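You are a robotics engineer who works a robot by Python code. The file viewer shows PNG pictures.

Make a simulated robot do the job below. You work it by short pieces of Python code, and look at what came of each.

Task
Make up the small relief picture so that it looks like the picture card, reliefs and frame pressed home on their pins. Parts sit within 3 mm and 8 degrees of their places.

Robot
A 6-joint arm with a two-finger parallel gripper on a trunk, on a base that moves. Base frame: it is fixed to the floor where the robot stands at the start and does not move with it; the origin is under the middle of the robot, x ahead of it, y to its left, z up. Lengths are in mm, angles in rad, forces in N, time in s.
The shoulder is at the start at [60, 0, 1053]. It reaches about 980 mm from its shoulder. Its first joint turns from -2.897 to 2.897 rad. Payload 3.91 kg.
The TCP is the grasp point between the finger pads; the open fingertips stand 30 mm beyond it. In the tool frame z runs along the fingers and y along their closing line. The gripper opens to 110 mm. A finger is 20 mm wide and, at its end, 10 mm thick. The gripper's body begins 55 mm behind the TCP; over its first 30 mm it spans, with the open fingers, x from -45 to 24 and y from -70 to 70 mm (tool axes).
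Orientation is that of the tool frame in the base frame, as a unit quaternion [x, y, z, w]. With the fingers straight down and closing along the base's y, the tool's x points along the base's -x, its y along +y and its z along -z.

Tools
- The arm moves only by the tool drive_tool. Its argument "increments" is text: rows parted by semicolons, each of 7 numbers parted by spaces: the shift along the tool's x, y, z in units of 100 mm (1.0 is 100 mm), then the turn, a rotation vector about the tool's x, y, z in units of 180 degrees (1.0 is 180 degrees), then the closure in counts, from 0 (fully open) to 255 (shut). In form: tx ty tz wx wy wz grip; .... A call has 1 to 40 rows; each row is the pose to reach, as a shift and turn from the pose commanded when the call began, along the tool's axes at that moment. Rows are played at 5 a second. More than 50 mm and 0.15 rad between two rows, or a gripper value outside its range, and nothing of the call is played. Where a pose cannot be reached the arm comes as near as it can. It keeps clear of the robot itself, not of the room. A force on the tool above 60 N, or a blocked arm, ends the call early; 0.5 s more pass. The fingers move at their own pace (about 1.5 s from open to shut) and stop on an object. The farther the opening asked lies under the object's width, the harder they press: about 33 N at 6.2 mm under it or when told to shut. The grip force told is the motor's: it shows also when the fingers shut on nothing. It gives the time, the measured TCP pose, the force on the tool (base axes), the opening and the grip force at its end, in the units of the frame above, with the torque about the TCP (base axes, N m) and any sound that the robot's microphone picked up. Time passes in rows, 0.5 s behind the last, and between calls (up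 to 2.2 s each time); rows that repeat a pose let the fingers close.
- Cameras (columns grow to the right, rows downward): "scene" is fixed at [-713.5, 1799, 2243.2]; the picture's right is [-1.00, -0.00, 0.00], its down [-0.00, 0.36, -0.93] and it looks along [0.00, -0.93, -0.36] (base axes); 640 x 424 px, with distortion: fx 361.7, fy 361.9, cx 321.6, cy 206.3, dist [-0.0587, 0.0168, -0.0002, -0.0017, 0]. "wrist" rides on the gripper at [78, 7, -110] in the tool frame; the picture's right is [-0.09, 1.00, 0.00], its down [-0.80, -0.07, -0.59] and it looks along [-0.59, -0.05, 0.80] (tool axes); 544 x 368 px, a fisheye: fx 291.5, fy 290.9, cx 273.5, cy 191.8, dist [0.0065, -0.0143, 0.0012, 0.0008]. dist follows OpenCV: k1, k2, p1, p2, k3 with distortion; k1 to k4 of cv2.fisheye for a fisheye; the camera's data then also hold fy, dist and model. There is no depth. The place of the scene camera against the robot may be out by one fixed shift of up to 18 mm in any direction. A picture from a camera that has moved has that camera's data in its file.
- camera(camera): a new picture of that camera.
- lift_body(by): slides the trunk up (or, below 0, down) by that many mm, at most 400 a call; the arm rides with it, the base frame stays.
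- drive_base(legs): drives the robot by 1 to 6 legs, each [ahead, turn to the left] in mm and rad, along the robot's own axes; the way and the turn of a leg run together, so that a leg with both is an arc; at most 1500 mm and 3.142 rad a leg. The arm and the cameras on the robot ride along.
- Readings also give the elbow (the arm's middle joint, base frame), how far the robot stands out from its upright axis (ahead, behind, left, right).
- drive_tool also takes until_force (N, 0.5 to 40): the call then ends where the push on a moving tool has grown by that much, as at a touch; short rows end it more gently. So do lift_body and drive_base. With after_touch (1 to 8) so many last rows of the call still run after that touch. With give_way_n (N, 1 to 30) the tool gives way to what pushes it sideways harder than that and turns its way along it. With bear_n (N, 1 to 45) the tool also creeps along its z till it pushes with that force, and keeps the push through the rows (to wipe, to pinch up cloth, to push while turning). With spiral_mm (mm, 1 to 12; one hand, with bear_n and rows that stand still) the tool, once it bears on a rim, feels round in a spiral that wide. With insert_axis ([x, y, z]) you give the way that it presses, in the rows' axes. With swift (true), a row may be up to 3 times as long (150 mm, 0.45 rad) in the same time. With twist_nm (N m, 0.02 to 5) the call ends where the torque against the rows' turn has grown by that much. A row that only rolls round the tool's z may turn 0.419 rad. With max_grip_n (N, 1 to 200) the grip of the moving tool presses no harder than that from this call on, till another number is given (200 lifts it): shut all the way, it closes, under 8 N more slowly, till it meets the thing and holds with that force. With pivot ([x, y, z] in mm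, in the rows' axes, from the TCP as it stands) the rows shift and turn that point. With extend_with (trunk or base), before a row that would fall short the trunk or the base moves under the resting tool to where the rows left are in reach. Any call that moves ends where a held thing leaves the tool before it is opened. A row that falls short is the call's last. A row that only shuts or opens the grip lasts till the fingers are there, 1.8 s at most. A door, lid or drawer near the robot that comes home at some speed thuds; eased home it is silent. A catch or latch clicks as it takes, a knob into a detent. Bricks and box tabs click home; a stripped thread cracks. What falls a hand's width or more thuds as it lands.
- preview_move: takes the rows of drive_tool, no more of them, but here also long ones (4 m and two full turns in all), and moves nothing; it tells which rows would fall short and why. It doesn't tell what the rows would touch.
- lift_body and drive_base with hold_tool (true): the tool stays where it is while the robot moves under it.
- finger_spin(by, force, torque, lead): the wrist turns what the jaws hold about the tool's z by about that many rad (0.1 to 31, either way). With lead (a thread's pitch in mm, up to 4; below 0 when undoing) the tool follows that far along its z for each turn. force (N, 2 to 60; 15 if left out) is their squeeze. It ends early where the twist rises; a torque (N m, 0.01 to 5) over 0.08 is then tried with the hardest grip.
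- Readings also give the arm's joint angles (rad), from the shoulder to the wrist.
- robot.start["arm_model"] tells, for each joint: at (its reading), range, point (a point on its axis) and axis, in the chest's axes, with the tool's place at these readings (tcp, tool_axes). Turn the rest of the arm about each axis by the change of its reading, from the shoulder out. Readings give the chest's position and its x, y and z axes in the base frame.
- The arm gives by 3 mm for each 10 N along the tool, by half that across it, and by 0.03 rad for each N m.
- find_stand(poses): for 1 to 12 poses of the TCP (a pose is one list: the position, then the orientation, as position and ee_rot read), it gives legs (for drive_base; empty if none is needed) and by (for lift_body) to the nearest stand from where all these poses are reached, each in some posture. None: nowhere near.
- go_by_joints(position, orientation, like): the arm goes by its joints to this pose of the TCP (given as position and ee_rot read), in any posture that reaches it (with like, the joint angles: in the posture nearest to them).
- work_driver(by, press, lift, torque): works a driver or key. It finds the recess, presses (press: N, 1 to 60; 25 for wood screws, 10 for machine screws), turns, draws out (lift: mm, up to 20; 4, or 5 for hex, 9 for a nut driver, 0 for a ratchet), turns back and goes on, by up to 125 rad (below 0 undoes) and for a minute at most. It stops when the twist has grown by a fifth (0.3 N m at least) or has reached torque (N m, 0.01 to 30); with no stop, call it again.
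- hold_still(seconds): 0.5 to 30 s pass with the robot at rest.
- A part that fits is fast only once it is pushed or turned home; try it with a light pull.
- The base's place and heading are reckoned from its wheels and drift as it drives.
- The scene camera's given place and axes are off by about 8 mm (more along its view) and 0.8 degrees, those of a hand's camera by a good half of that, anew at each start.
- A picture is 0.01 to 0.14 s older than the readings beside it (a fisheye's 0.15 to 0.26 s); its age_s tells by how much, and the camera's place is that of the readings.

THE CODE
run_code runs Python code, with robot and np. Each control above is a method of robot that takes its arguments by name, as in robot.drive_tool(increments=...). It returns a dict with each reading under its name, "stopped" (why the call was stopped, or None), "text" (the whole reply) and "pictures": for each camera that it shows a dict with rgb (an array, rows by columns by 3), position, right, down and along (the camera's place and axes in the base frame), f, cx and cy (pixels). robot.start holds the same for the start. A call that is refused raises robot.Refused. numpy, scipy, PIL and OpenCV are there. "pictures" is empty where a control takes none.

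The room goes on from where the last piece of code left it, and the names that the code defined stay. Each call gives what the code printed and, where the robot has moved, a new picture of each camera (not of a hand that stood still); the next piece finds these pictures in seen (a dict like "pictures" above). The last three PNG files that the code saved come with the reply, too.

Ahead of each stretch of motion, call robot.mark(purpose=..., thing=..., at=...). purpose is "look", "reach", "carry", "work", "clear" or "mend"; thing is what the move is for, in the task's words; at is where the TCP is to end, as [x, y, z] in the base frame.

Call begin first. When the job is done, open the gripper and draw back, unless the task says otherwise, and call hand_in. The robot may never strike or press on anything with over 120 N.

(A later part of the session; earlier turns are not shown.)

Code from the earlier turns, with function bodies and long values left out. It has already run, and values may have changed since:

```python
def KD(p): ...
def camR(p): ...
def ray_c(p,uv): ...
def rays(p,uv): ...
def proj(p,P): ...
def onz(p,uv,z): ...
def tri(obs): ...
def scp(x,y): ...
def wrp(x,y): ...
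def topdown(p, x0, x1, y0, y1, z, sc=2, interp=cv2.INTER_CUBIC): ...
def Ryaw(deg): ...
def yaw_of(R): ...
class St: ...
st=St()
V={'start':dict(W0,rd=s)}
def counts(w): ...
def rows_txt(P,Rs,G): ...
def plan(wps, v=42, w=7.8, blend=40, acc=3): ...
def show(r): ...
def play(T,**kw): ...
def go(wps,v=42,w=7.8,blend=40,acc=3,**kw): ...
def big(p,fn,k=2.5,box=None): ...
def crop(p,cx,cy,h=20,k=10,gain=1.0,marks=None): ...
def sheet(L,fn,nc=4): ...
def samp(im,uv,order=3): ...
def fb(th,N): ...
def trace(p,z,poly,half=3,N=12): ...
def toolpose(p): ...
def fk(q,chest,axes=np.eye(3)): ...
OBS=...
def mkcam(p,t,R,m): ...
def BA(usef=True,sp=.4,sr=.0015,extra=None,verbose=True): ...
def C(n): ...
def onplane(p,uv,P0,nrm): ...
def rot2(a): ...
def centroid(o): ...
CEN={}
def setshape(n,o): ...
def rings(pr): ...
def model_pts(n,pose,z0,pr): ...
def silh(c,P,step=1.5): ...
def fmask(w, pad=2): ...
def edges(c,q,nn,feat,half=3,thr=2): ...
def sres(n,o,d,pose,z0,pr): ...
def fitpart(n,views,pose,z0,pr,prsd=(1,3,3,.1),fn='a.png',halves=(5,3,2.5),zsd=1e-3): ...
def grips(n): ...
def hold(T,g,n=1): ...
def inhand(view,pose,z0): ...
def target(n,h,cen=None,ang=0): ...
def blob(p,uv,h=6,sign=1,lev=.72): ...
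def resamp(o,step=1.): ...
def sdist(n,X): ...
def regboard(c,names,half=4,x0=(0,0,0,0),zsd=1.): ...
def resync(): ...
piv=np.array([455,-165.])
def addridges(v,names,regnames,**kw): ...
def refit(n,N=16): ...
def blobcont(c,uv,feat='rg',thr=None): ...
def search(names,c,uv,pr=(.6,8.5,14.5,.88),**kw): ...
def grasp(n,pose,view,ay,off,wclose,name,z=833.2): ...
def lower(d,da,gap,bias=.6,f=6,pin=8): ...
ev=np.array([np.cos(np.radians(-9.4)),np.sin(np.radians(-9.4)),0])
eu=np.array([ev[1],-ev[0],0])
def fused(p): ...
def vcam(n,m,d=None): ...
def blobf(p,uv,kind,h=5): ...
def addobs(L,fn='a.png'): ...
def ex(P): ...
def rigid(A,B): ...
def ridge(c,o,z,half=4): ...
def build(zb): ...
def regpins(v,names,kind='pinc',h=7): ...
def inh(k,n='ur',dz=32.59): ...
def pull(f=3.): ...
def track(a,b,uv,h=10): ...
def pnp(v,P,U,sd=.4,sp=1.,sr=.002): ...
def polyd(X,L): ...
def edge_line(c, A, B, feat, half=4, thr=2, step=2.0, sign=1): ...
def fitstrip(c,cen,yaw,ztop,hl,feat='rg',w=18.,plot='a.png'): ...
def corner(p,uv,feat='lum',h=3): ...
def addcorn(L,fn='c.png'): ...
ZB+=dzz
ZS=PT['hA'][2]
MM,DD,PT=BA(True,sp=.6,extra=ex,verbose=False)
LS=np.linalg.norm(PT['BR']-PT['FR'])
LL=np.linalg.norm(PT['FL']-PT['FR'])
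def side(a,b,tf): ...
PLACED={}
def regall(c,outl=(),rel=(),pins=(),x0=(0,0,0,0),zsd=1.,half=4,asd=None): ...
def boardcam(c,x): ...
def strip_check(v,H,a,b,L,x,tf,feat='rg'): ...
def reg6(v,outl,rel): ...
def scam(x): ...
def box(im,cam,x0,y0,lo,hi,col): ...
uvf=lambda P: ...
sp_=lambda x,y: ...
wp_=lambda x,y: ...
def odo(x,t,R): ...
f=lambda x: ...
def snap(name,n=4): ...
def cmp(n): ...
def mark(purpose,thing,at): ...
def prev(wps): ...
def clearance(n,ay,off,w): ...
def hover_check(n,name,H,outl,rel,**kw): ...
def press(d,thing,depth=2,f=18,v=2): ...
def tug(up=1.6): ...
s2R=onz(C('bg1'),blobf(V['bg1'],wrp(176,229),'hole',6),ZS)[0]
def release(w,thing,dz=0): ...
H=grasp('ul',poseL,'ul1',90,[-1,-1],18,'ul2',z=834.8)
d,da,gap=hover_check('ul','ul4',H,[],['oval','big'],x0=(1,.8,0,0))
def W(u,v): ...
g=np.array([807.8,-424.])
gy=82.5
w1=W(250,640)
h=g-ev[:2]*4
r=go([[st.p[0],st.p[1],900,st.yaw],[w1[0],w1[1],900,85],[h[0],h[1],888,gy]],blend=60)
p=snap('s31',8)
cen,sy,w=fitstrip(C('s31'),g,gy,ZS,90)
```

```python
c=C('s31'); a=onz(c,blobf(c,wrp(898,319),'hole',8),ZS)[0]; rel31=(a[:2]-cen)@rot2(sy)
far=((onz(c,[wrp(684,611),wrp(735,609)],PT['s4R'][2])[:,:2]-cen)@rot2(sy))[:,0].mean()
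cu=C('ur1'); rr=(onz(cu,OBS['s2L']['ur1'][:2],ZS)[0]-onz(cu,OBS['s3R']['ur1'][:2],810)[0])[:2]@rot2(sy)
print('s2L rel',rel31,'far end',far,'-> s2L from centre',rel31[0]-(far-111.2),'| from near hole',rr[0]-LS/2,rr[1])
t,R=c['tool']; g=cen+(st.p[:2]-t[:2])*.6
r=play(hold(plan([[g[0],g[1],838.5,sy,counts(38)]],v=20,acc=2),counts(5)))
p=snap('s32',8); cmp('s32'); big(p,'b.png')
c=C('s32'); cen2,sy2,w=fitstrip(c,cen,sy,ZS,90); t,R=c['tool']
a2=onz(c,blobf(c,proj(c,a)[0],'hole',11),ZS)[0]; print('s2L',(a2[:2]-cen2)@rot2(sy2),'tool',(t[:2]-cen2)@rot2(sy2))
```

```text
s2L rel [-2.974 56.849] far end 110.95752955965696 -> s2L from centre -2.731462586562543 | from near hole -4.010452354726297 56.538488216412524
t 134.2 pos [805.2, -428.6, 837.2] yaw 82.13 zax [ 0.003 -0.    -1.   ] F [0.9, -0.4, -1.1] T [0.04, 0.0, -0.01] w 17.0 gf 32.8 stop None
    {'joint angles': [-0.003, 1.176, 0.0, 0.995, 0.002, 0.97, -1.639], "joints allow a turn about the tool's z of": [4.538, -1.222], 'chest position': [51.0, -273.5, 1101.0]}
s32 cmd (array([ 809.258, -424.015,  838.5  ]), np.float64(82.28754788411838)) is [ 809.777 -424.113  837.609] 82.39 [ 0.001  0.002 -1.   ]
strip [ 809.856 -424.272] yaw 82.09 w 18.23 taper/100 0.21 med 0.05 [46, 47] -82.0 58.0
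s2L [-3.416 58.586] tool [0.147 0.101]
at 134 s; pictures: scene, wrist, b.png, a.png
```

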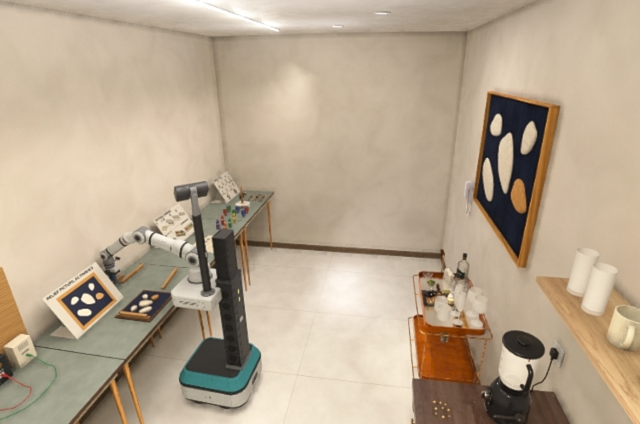

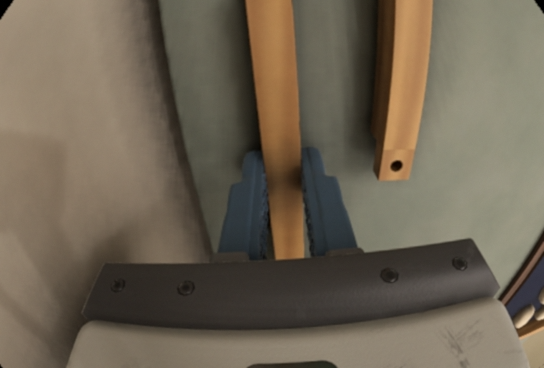

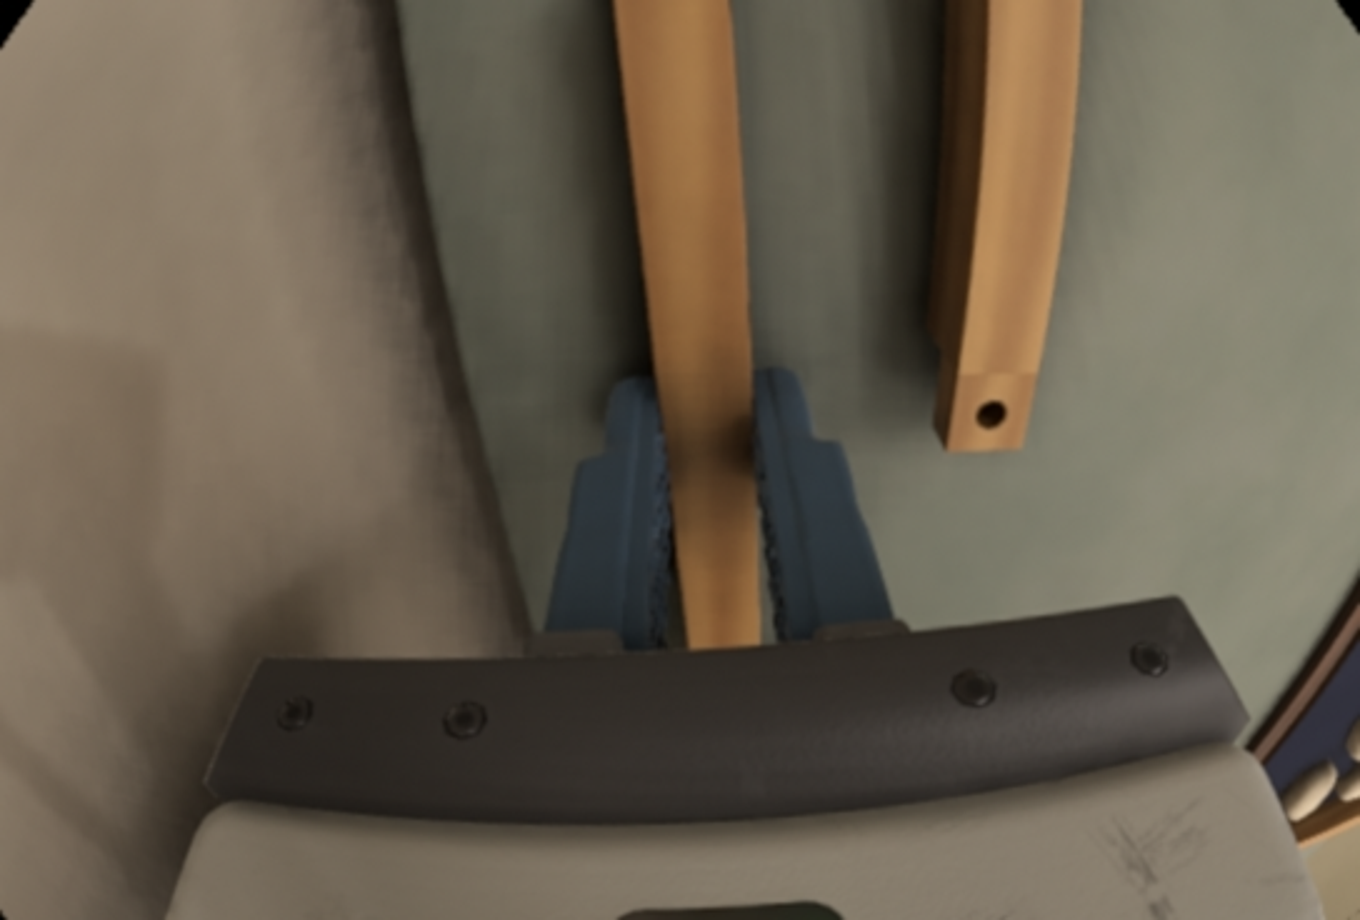

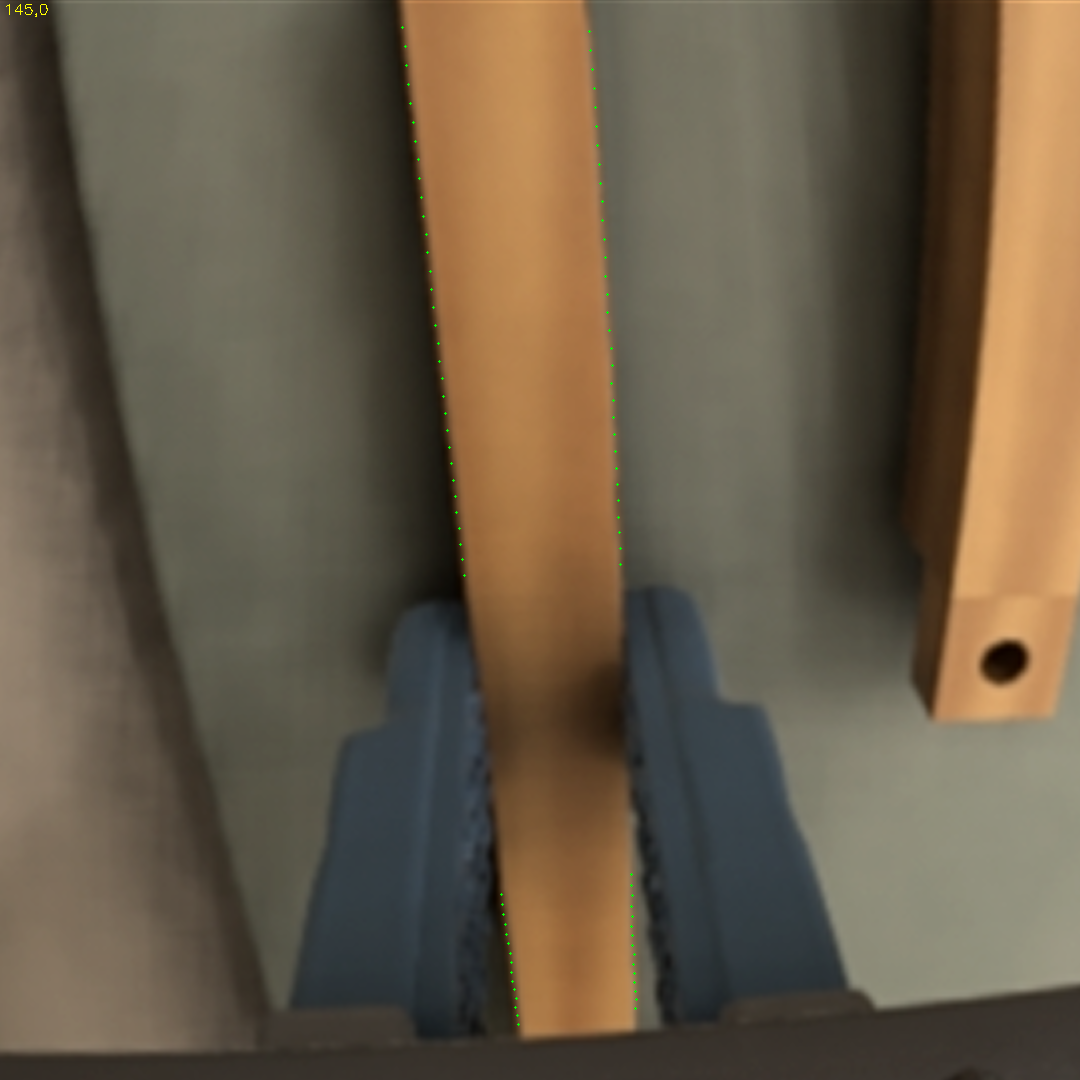

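```python
ZT=799.9; HS=21.4
H=inhand('s32',np.r_[cen2+rot2(sy2)@[-.25,0],sy2],ZS-HS); print(H)
def Tb(x): return lambda P:(np.array(P)[...,:2]-piv)@rot2(x[2]).T+piv+np.array(x[:2])
cc,aa=side('FR','BR',Tb([1.2,.6,.3])); tg=target(None,H,cc,aa); print(tg)
mark('carry','second short frame strip',tg)
w1=W(292,760)
r=go([[st.p[0]-3,st.p[1],895,st.yaw],[w1[0],w1[1],900,62],[tg[0],tg[1],900,tg[3]+2],[tg[0],tg[1],876,tg[3]]],blend=22)
p=snap('s33',8); cmp('s33'); big(p,'b.png')
PLACED['ul']=(np.r_[CEN['ul'],0],np.array([.45,8.5,14.6,.87]))
def strip_check(v,H,a,b,x,tf,feat='lum'):
    c=C(v); t,R=c['tool']; y=yaw_of(R); zb=t[2]-H['dz']
    cen=t[:2]+rot2(y)@H['off']+R[:2,2]*14
    cen,sy,w=fitstrip(c,cen,y-H['dy'],zb+HS,90,feat)
    print('in hand now',rot2(-y)@(cen-t[:2]-R[:2,2]*14),'%.2f'%(y-sy))
    cen=cen+R[:2,2]*20
    cc,aa=side(a,b,tf); d=cc-cen; da=(aa-sy+90)%180-90; gap=zb-ZB-x[3]
    print('to go: xy',d,'(along,across)',rot2(-y)@d,'turn %.2f'%da,'gap %.2f'%gap); return d,da,gap
x,tf=regall(C('s33'),[],list(PLACED),x0=(1.2,.6,.3,0),half=6); d,da,gap=strip_check('s33',H,'FR','BR',x,tf)
```

```text
{'off': array([-0.398, -0.099]), 'dy': np.float64(0.2928774134678349), 'dz': np.float64(37.93754343433477)}
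[ 434.537 -294.037  848.473   -8.709]
t 138.1 pos [429.2, -296.1, 875.3] yaw -8.83 zax [ 0.002  0.002 -1.   ] F [-0.2, 0.2, 0.1] T [0.0, -0.02, 0.03] w 17.0 gf 32.7 stop None
    {'joint angles': [-0.175, 0.483, 0.0, 2.489, -0.002, 0.169, 0.122], "joints allow a turn about the tool's z of": [2.967, -3.142], 'chest position': [50.9, -273.3, 1101.1]}
s33 cmd (array([ 434.537, -294.037,  876.   ]), np.float64(-8.709022018162445)) is [ 432.894 -292.746  875.128] -8.55 [ 0.  0. -1.]
board shift [0.11  0.896 0.276 0.653] med 0.23 {'oval': 86, 'orange': 152, 'ur': 72, 'big': 183, 'ul': 84} {}
strip [ 432.497 -292.725] yaw -8.78 w 18.15 taper/100 0.25 med 0.05 [46, 48] -82.0 58.0
in hand now [-0.398 -0.044] 0.23
to go: xy [ 0.484 -1.051] (along,across) [ 0.635 -0.967] turn -0.25 gap 26.00
at 138 s; pictures: scene, wrist, b.png, a.png
```

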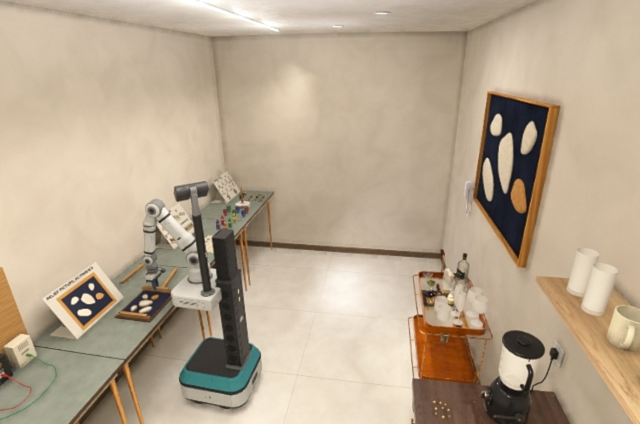

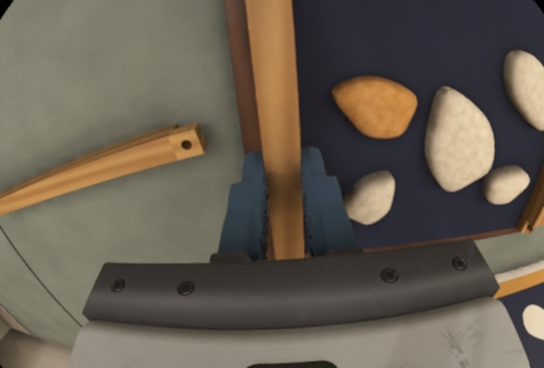

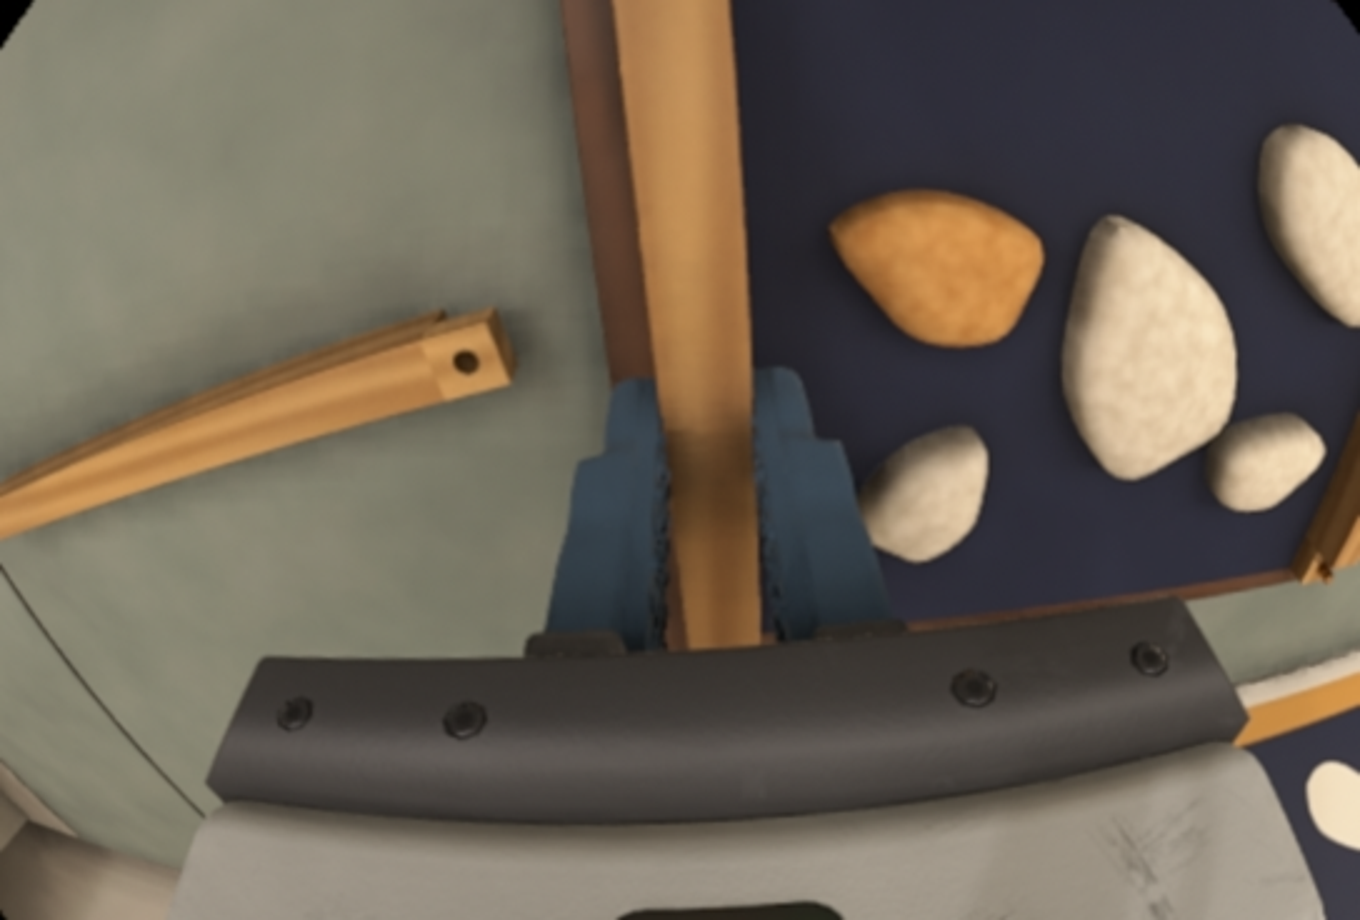

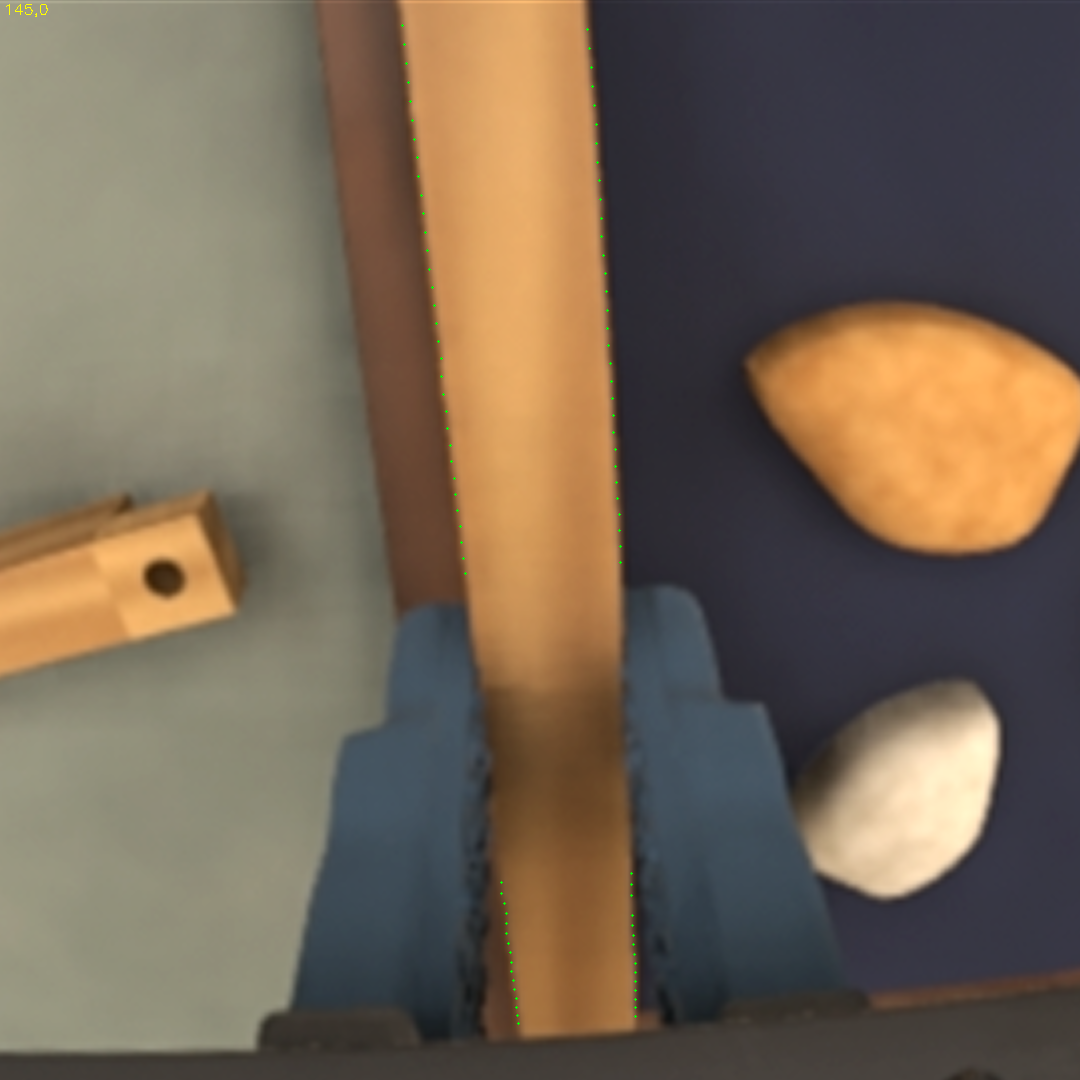

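```python
r=lower(d*.9,da,gap-1,bias=0,f=5,pin=18)
p=snap('s34',6); cmp('s34')
x,tf=regall(C('s34'),[],list(PLACED),x0=(.5,.6,.3,0)); d,da,gap=strip_check('s34',H,'FR','BR',x,tf)
```

```text
t 139.6 pos [429.8, -296.9, 866.1] yaw -9.18 zax [-0.002  0.    -1.   ] F [-1.4, 1.5, -0.8] T [0.0, 0.04, 0.03] w 17.0 gf 33.1 stop stopped in row 5: the force on the tool changed by as much as was asked; the commanded pose now lies on the row's line, as far along as the tool got
    {'joint angles': [-0.169, 0.51, 0.0, 2.484, 0.0, 0.148, 0.122], "joints allow a turn about the tool's z of": [2.967, -3.142], 'chest position': [50.7, -273.4, 1101.0], 'stopped in row 5': "the force on the tool changed by as much as was asked; the commanded pose now lies on the row's line, as far along as the tool got"}
STOPPED: commanded pose unknown
s34 cmd (array([ 434.972, -294.983,  866.725]), np.float64(-8.956202105000388)) is [ 434.101 -294.296  866.458] -8.98 [-0.001 -0.    -1.   ]
board shift [1.216 0.978 0.241 0.585] med 0.22 {'oval': 71, 'orange': 158, 'ur': 79, 'big': 187, 'ul': 83} {}
strip [ 433.692 -294.273] yaw -9.16 w 18.15 taper/100 0.21 med 0.04 [46, 49] -82.0 58.0
in hand now [-0.398 -0.039] 0.19
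to go: xy [0.334 0.6  ] (along,across) [0.236 0.645] turn 0.10 gap 17.40
at 140 s; pictures: scene, wrist, a.png
```

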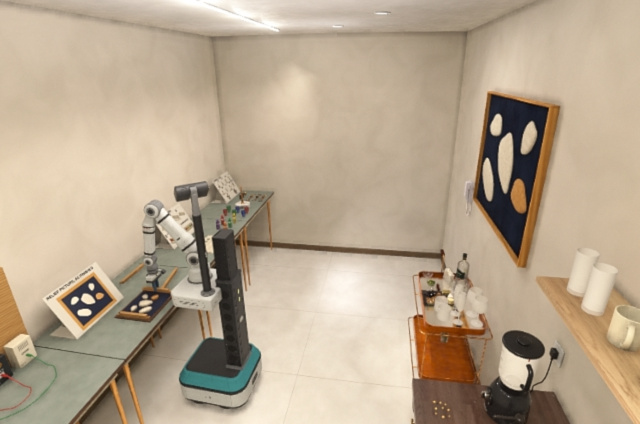

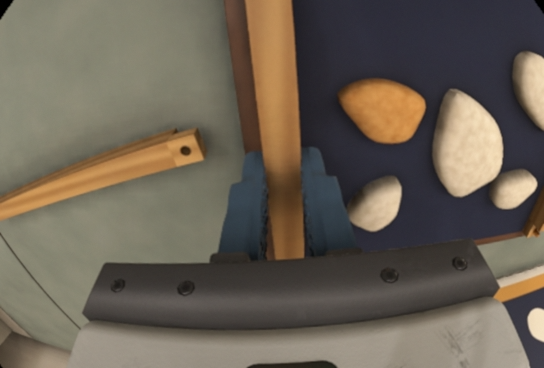

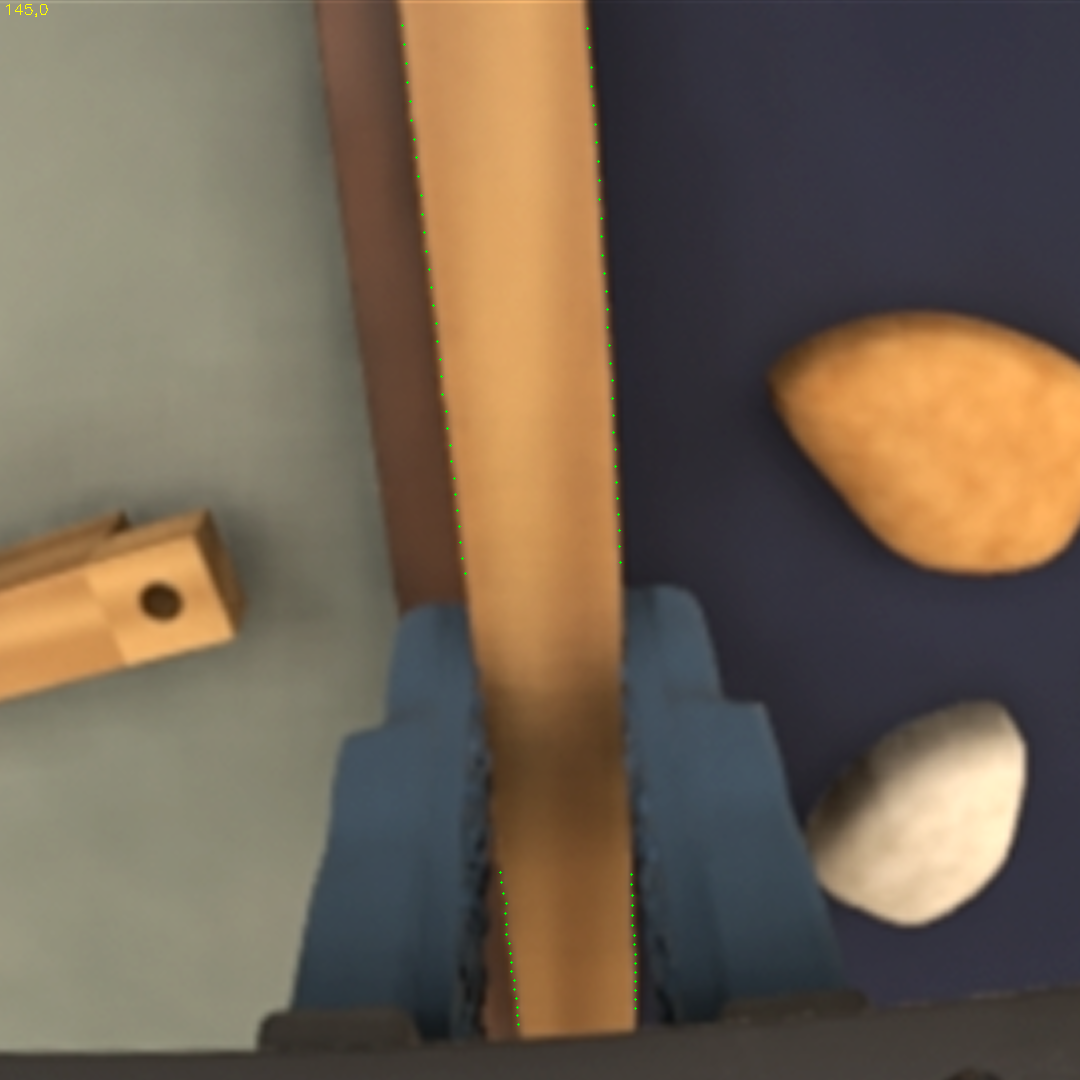

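```python
P=st.p[:2]+[-.3,.7]; z=st.p[2]; y=st.yaw+.08
r=go([[P[0],P[1],z-.5,y],[P[0],P[1],z-21,y]],v=2.6,blend=1,acc=1,until_force=10)
if r['stopped']: print(resync())
p=snap('s35',6); cmp('s35')
x,tf=regall(C('s35'),[],list(PLACED),x0=(.5,.6,.3,0)); d,da,gap=strip_check('s35',H,'FR','BR',x,tf)
```

```text
t 142.4 pos [429.6, -297.6, 849.5] yaw -9.29 zax [-0.002  0.    -1.   ] F [-1.1, 0.6, 1.0] T [-0.02, -0.18, 0.03] w 17.0 gf 32.9 stop stopped in row 10: the force on the tool changed by as much as was asked; the commanded pose now lies on the row's line, as far along as the tool got
    {'joint angles': [-0.171, 0.565, 0.0, 2.478, -0.007, 0.096, 0.133], "joints allow a turn about the tool's z of": [2.967, -3.142], 'chest position': [50.7, -273.5, 1101.0], 'stopped in row 10': "the force on the tool changed by as much as was asked; the commanded pose now lies on the row's line, as far along as the tool got"}
STOPPED: commanded pose unknown
850.2208467193244
s35 cmd (array([ 434.672, -294.283,  850.221]), np.float64(-8.876202105000388)) is [ 433.709 -294.026  849.954] -9.13 [ 0.    -0.001 -1.   ]
board shift [0.911 0.412 0.174 1.187] med 0.23 {'oval': 48, 'orange': 172, 'ur': 81, 'big': 195, 'ul': 62} {}
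strip [ 433.316 -294.016] yaw -9.25 w 18.14 taper/100 0.22 med 0.05 [45, 49] -82.0 58.0
in hand now [-0.398 -0.038] 0.12
to go: xy [ 0.229 -0.174] (along,across) [ 0.254 -0.135] turn 0.12 gap 0.29
at 142 s; pictures: scene, wrist, a.png
```

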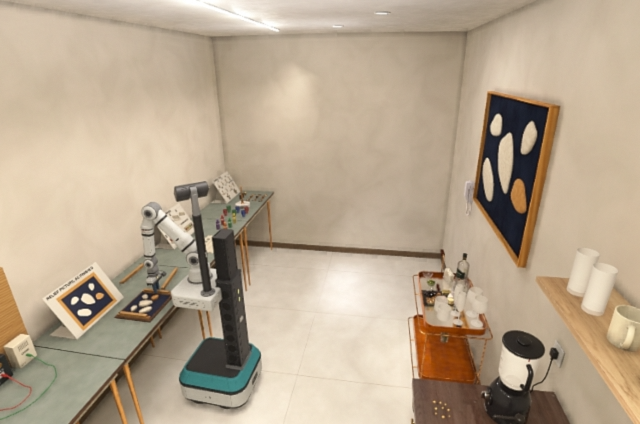

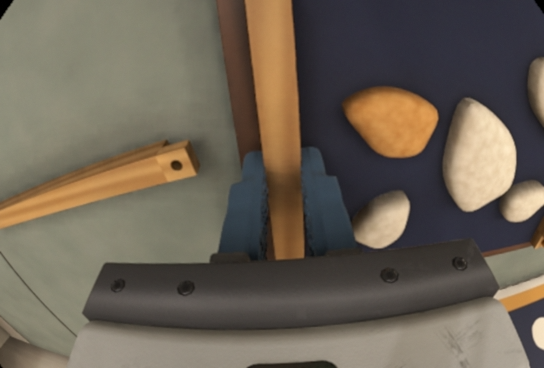

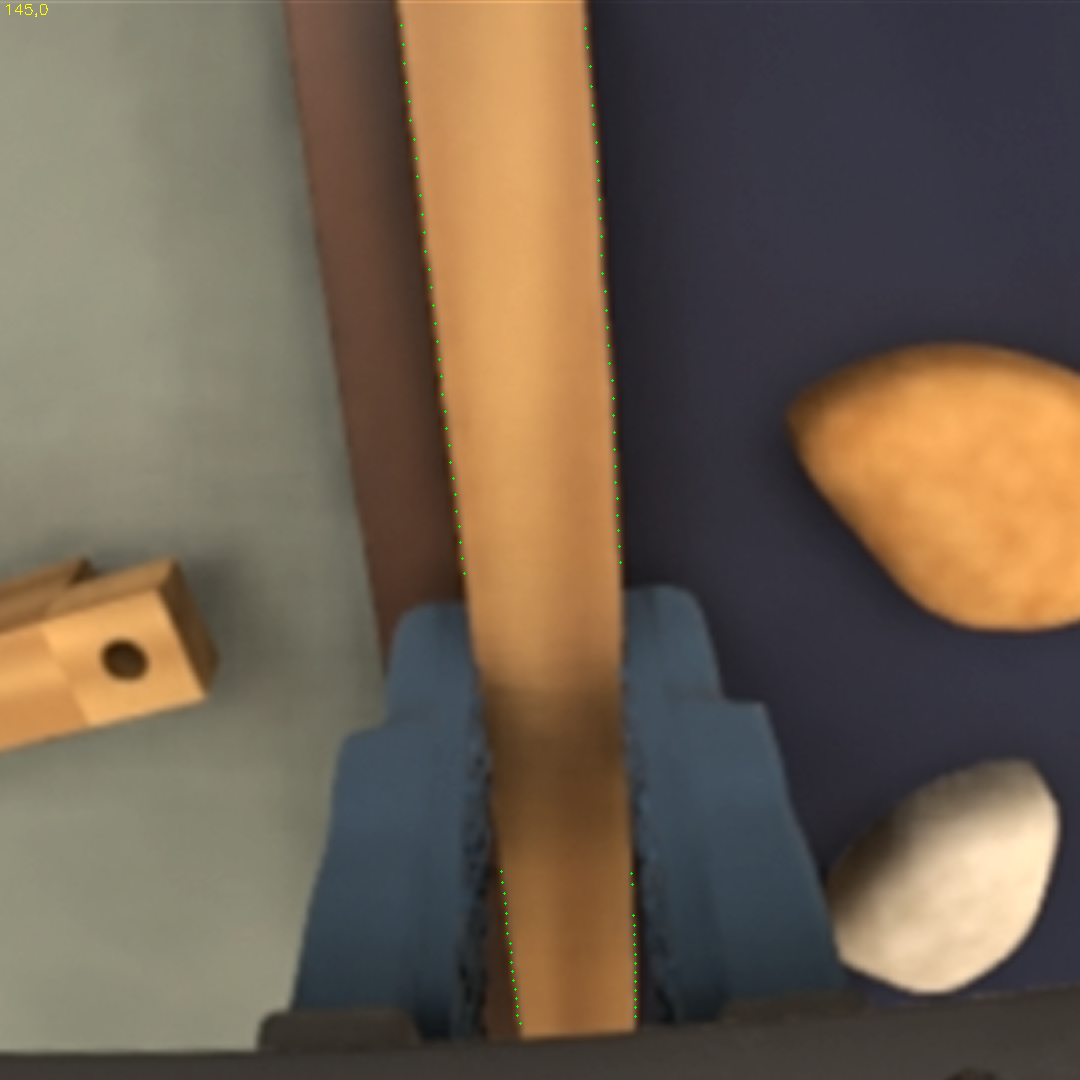

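```python
r=press(np.zeros(2),'second short frame strip',f=24)
p=snap('s36',6); cmp('s36')
x,tf=regall(C('s36'),[],list(PLACED),x0=(.5,.6,.3,0)); d,da,gap=strip_check('s36',H,'FR','BR',x,tf)
```

```text
t 144.2 pos [429.6, -297.6, 849.6] yaw -9.29 zax [-0.002  0.    -1.   ] F [-3.9, -0.4, 0.7] T [-0.02, 0.01, -0.06] w 17.0 gf 32.7 stop stopped in row 6: the force on the tool changed by as much as was asked; the commanded pose now lies on the row's line, as far along as the tool got
    {'joint angles': [-0.171, 0.565, 0.0, 2.477, -0.005, 0.099, 0.131], "joints allow a turn about the tool's z of": [2.967, -3.142], 'chest position': [50.6, -273.5, 1100.8], 'stopped in row 6': "the force on the tool changed by as much as was asked; the commanded pose now lies on the row's line, as far along as the tool got"}
STOPPED: commanded pose unknown
sank -0.0 heard None
s36 cmd (array([ 434.672, -294.283,  850.234]), np.float64(-8.876202105000388)) is [ 433.69  -294.017  849.967] -9.14 [-0.001 -0.001 -1.   ]
board shift [0.843 0.42  0.194 1.124] med 0.22 {'oval': 49, 'orange': 172, 'ur': 81, 'big': 195, 'ul': 63} {}
strip [ 433.282 -294.001] yaw -9.24 w 18.13 taper/100 0.20 med 0.04 [46, 49] -82.0 58.0
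in hand now [-0.397 -0.034] 0.09
to go: xy [ 0.265 -0.193] (along,across) [ 0.292 -0.148] turn 0.13 gap 0.37
at 144 s; pictures: scene, wrist, a.png
```

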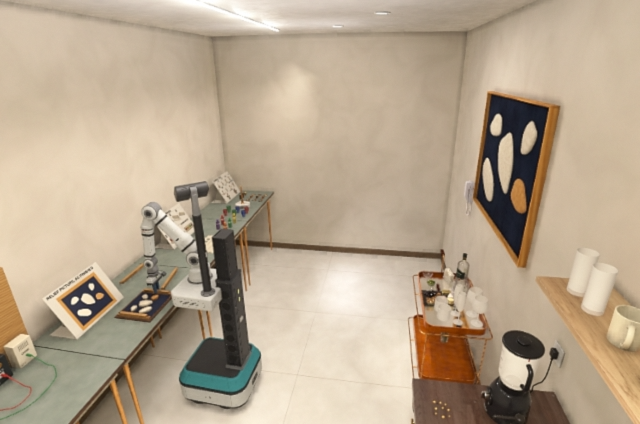

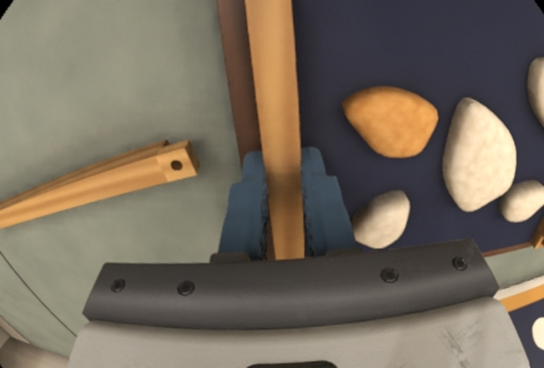

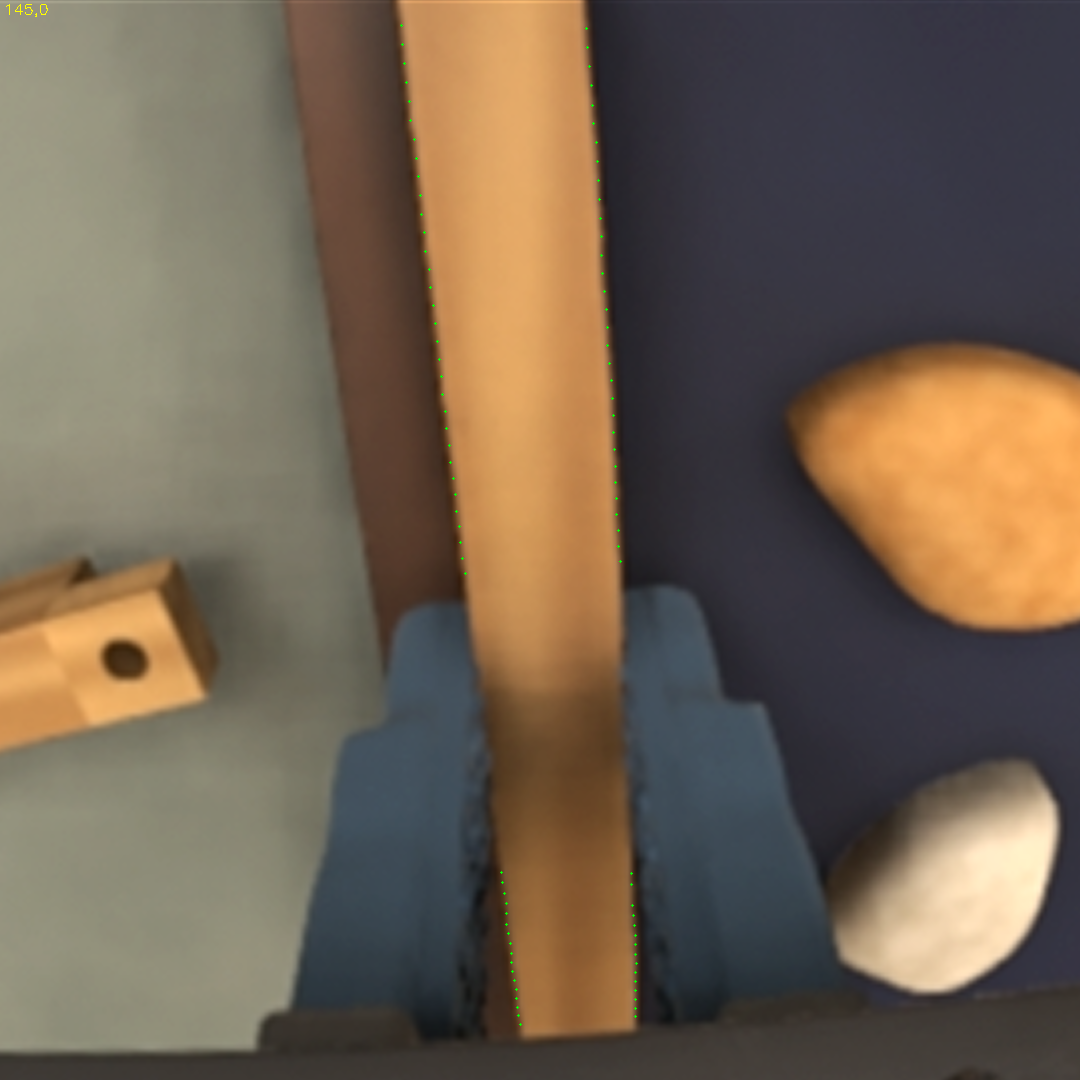

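```python
S2L=np.mean([a[:2],a2[:2]],0); S2R=np.array([709.4,-675.5])*.6+s2R[:2]*.4; print(S2L,S2R,np.linalg.norm(S2L-S2R))
release(40,'second short frame strip')
g=(S2L+S2R)/2; gy=np.degrees(np.arctan2(*(S2L-S2R)[::-1])); g2w=g.copy()
mark('reach','long frame strip',[g[0],g[1],838])
r=go([[st.p[0],st.p[1],900,st.yaw],[g[0],g[1],908,gy]],blend=30)
p=snap('s21',8); cmp('s21'); big(p,'b.png')
cen,sy,w=fitstrip(C('s21'),g,gy,ZS,120)
```

```text
[ 752.01  -419.562] [ 710.104 -675.339] 259.18675235688374
t 144.9 pos [430.9, -297.5, 848.7] yaw -9.29 zax [-0.002  0.    -1.   ] F [-0.6, -0.3, -0.6] T [-0.02, 0.03, 0.01] w 40.0 gf 0.0 stop None
    {'mean force': [-1.4, 0.5, 0.27], 'joint angles': [-0.168, 0.567, 0.0, 2.473, -0.005, 0.101, 0.127], "joints allow a turn about the tool's z of": [2.967, -3.142], 'chest position': [50.9, -273.5, 1101.0]}
t 148.6 pos [726.3, -551.7, 907.9] yaw 80.51 zax [ 0.002  0.004 -1.   ] F [0.3, 0.2, 0.5] T [0.0, 0.0, 0.01] w 40.0 gf 0.1 stop None
    {'joint angles': [0.202, 0.962, 0.0, 1.239, 0.005, 0.939, -1.817], "joints allow a turn about the tool's z of": [4.712, -1.047], 'chest position': [50.9, -273.5, 1101.0]}
s21 cmd (array([ 731.057, -547.451,  908.   ]), np.float64(80.69537135852822)) is [ 731.163 -547.374  907.002] 80.71 [ 0.002  0.003 -1.   ]
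strip [ 731.463 -547.517] yaw 80.67 w 18.35 taper/100 0.09 med 0.07 [102, 103] -84.0 120.0
at 149 s; pictures: scene, wrist, b.png, a.png
```

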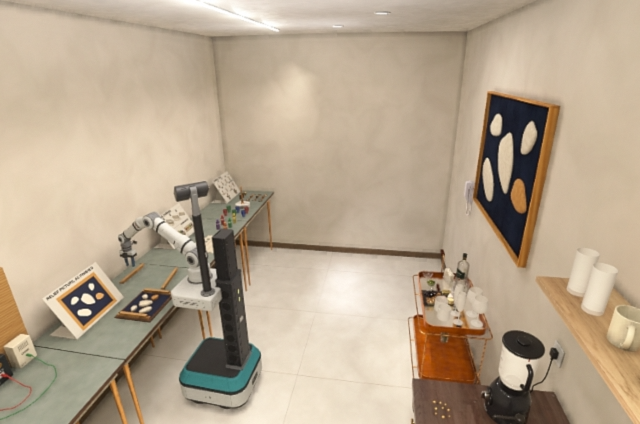

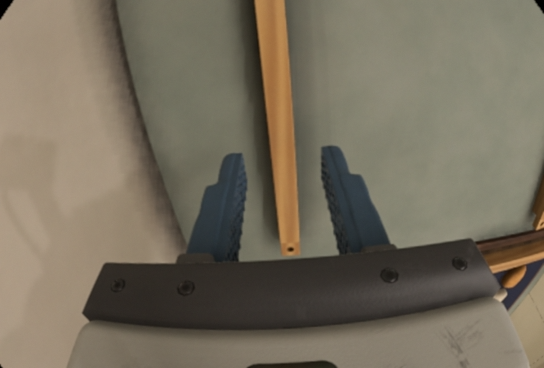

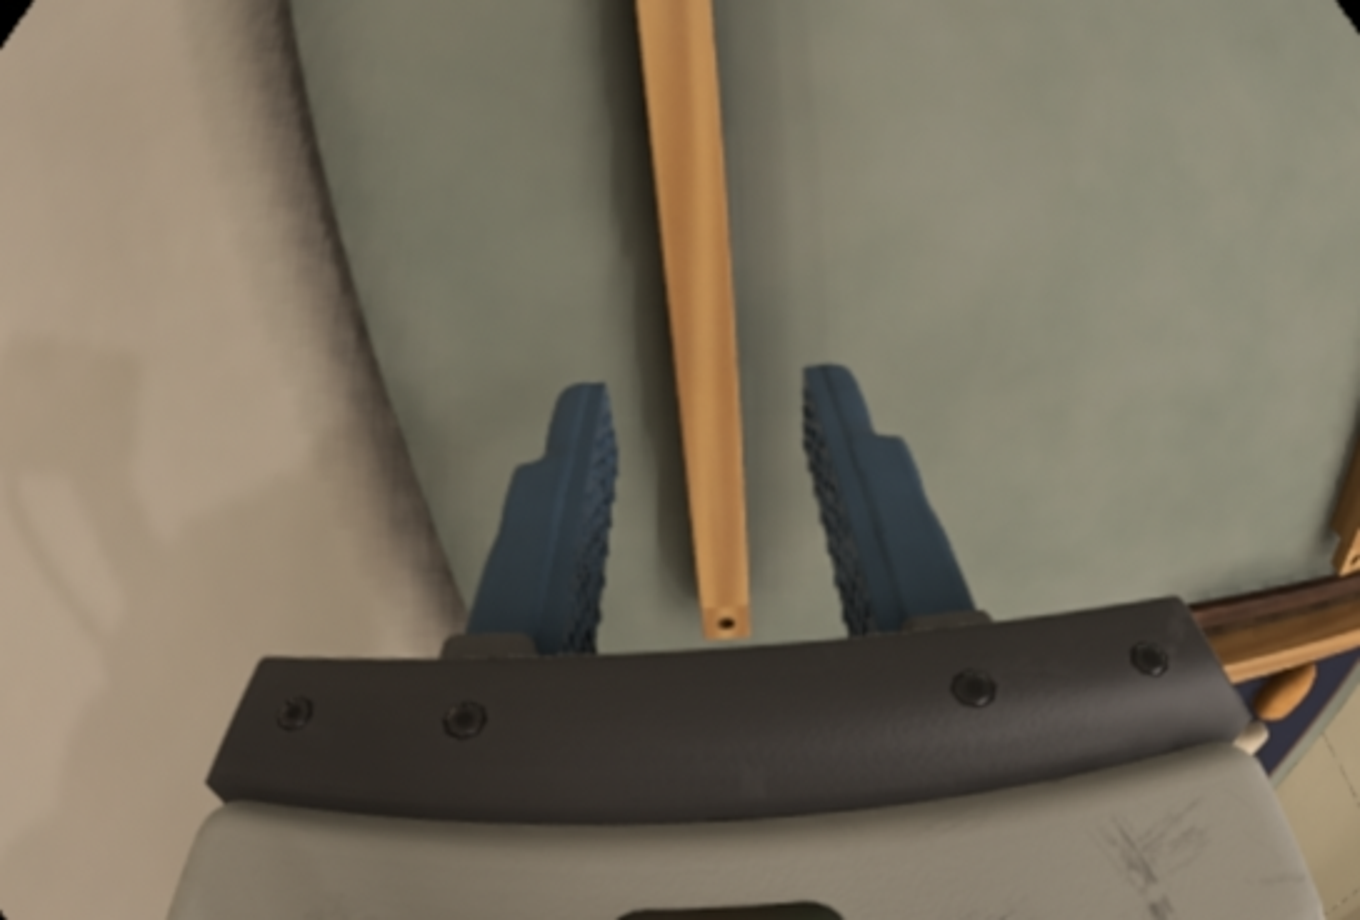

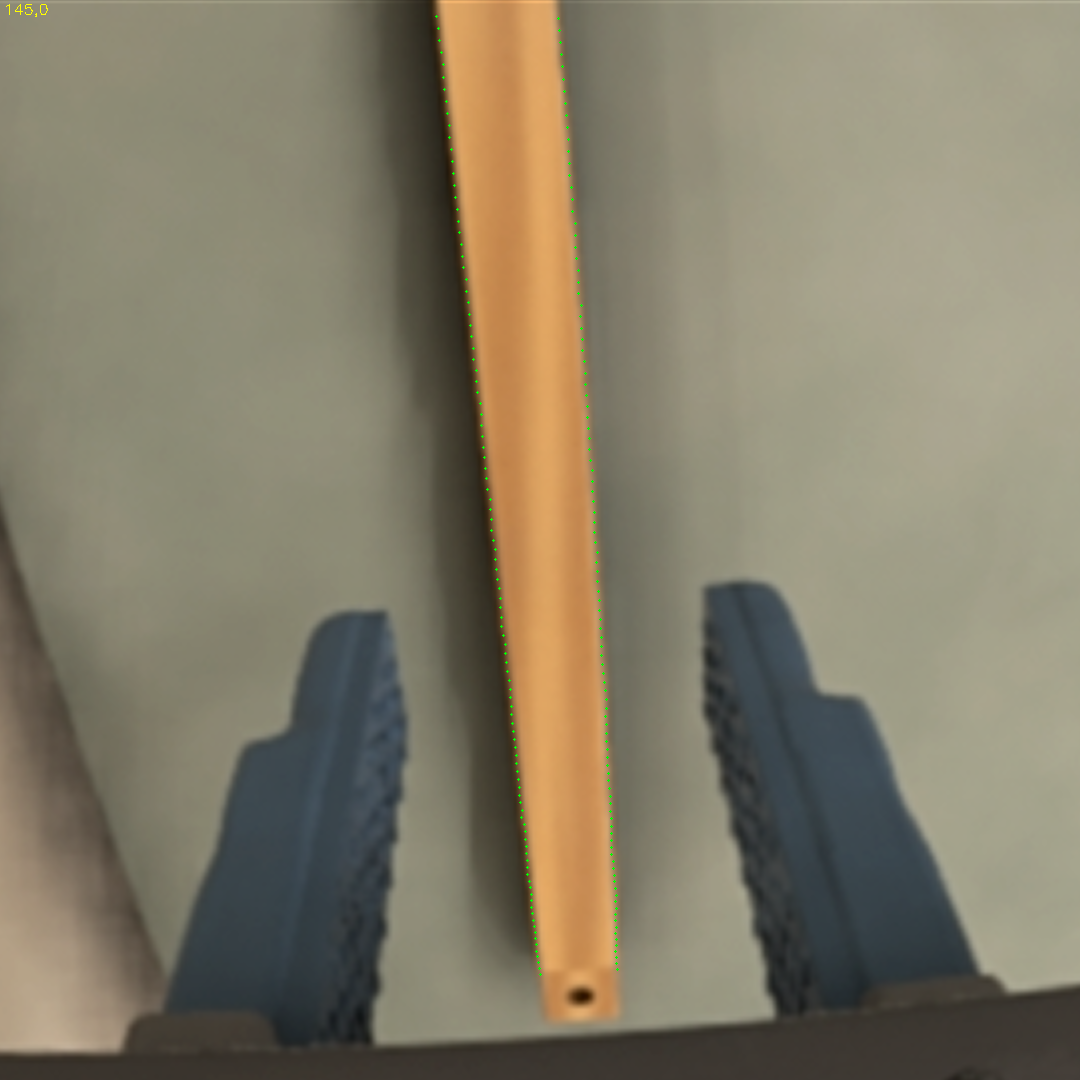

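```python
c=C('s21'); hf=((onz(c,blobf(c,wrp(726,623),'hole',5),ZS)[0,:2]-cen)@rot2(sy)); print('far hole',hf,'-> centre',hf[0]-LL/2)
t,R=c['tool']; g=cen+(st.p[:2]-t[:2])*.6
r=play(hold(plan([[g[0],g[1],838.5,sy]],v=24,acc=2),counts(5)))
p=snap('s22',8); cmp('s22'); big(p,'c.png')
cen2,sy2,w=fitstrip(C('s22'),cen,sy,ZS,90)
H=inhand('s22',np.r_[cen2+rot2(sy2)@[(hf[0]-LL/2)*.25,0],sy2],ZS-HS); print(H)
assert 15<st.last['width']<19 and st.last['grip_force']>25
cc,aa=side('BR','BL',Tb([1.,.4,.2])); tg=target(None,H,cc,aa); print(tg)
mark('carry','long frame strip',tg); w1=W(320,640)
r=go([[st.p[0],st.p[1],900,st.yaw],[w1[0],w1[1],900,tg[3]],[tg[0],tg[1],900,tg[3]],[tg[0],tg[1],876,tg[3]]],blend=26)
p=snap('s23',8); cmp('s23'); big(p,'b.png')
x,tf=regall(C('s23'),[],list(PLACED),x0=(1,.4,.2,0),half=6); d,da,gap=strip_check('s23',H,'BR','BL',x,tf)
```

```text
far hole [128.676   0.335] -> centre -1.013601795246899
t 150.5 pos [726.0, -551.1, 837.1] yaw 80.27 zax [ 0.003  0.003 -1.   ] F [-0.4, -0.3, 0.2] T [-0.02, 0.01, -0.02] w 17.3 gf 32.2 stop None
    {'joint angles': [0.201, 1.073, 0.0, 1.225, 0.005, 0.843, -1.815], "joints allow a turn about the tool's z of": [4.712, -1.047], 'chest position': [50.9, -273.5, 1101.0]}
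s22 cmd (array([ 731.399, -547.563,  838.5  ]), np.float64(80.67473265916385)) is [ 730.937 -546.696  836.887] 80.61 [ 0.003  0.003 -1.   ]
strip [ 730.988 -547.439] yaw 80.69 w 18.21 taper/100 0.05 med 0.05 [44, 48] -82.0 56.0
{'off': array([-0.978, -0.172]), 'dy': np.float64(-0.07199889405168847), 'dz': np.float64(37.21555459277067)}
[ 554.587 -181.268  847.751   80.797]
t 154.1 pos [550.7, -183.8, 874.4] yaw 80.27 zax [ 0.003  0.003 -1.   ] F [-0.4, -0.8, 0.0] T [-0.02, 0.04, 0.01] w 16.8 gf 33.3 stop None
    {'joint angles': [-0.429, 0.634, 0.0, 2.091, 0.007, 0.415, -1.187], "joints allow a turn about the tool's z of": [4.189, -1.745], 'chest position': [50.9, -273.5, 1101.1]}
s23 cmd (array([ 554.587, -181.268,  876.   ]), np.float64(80.79749207987507)) is [ 554.54  -180.743  873.791] 80.58 [ 0.002  0.003 -1.   ]
board shift [ 0.738  1.259  0.336 -0.206] med 0.19 {'oval': 148, 'orange': 118, 'ur': 114, 'big': 207, 'ul': 57} {}
strip [ 554.462 -181.668] yaw 80.67 w 18.10 taper/100 0.05 med 0.04 [40, 49] -82.0 58.0
in hand now [-0.978 -0.054] -0.09
to go: xy [-0.123  0.431] (along,across) [0.405 0.192] turn 0.34 gap 26.25
at 154 s; pictures: scene, wrist, c.png, b.png, a.png
```

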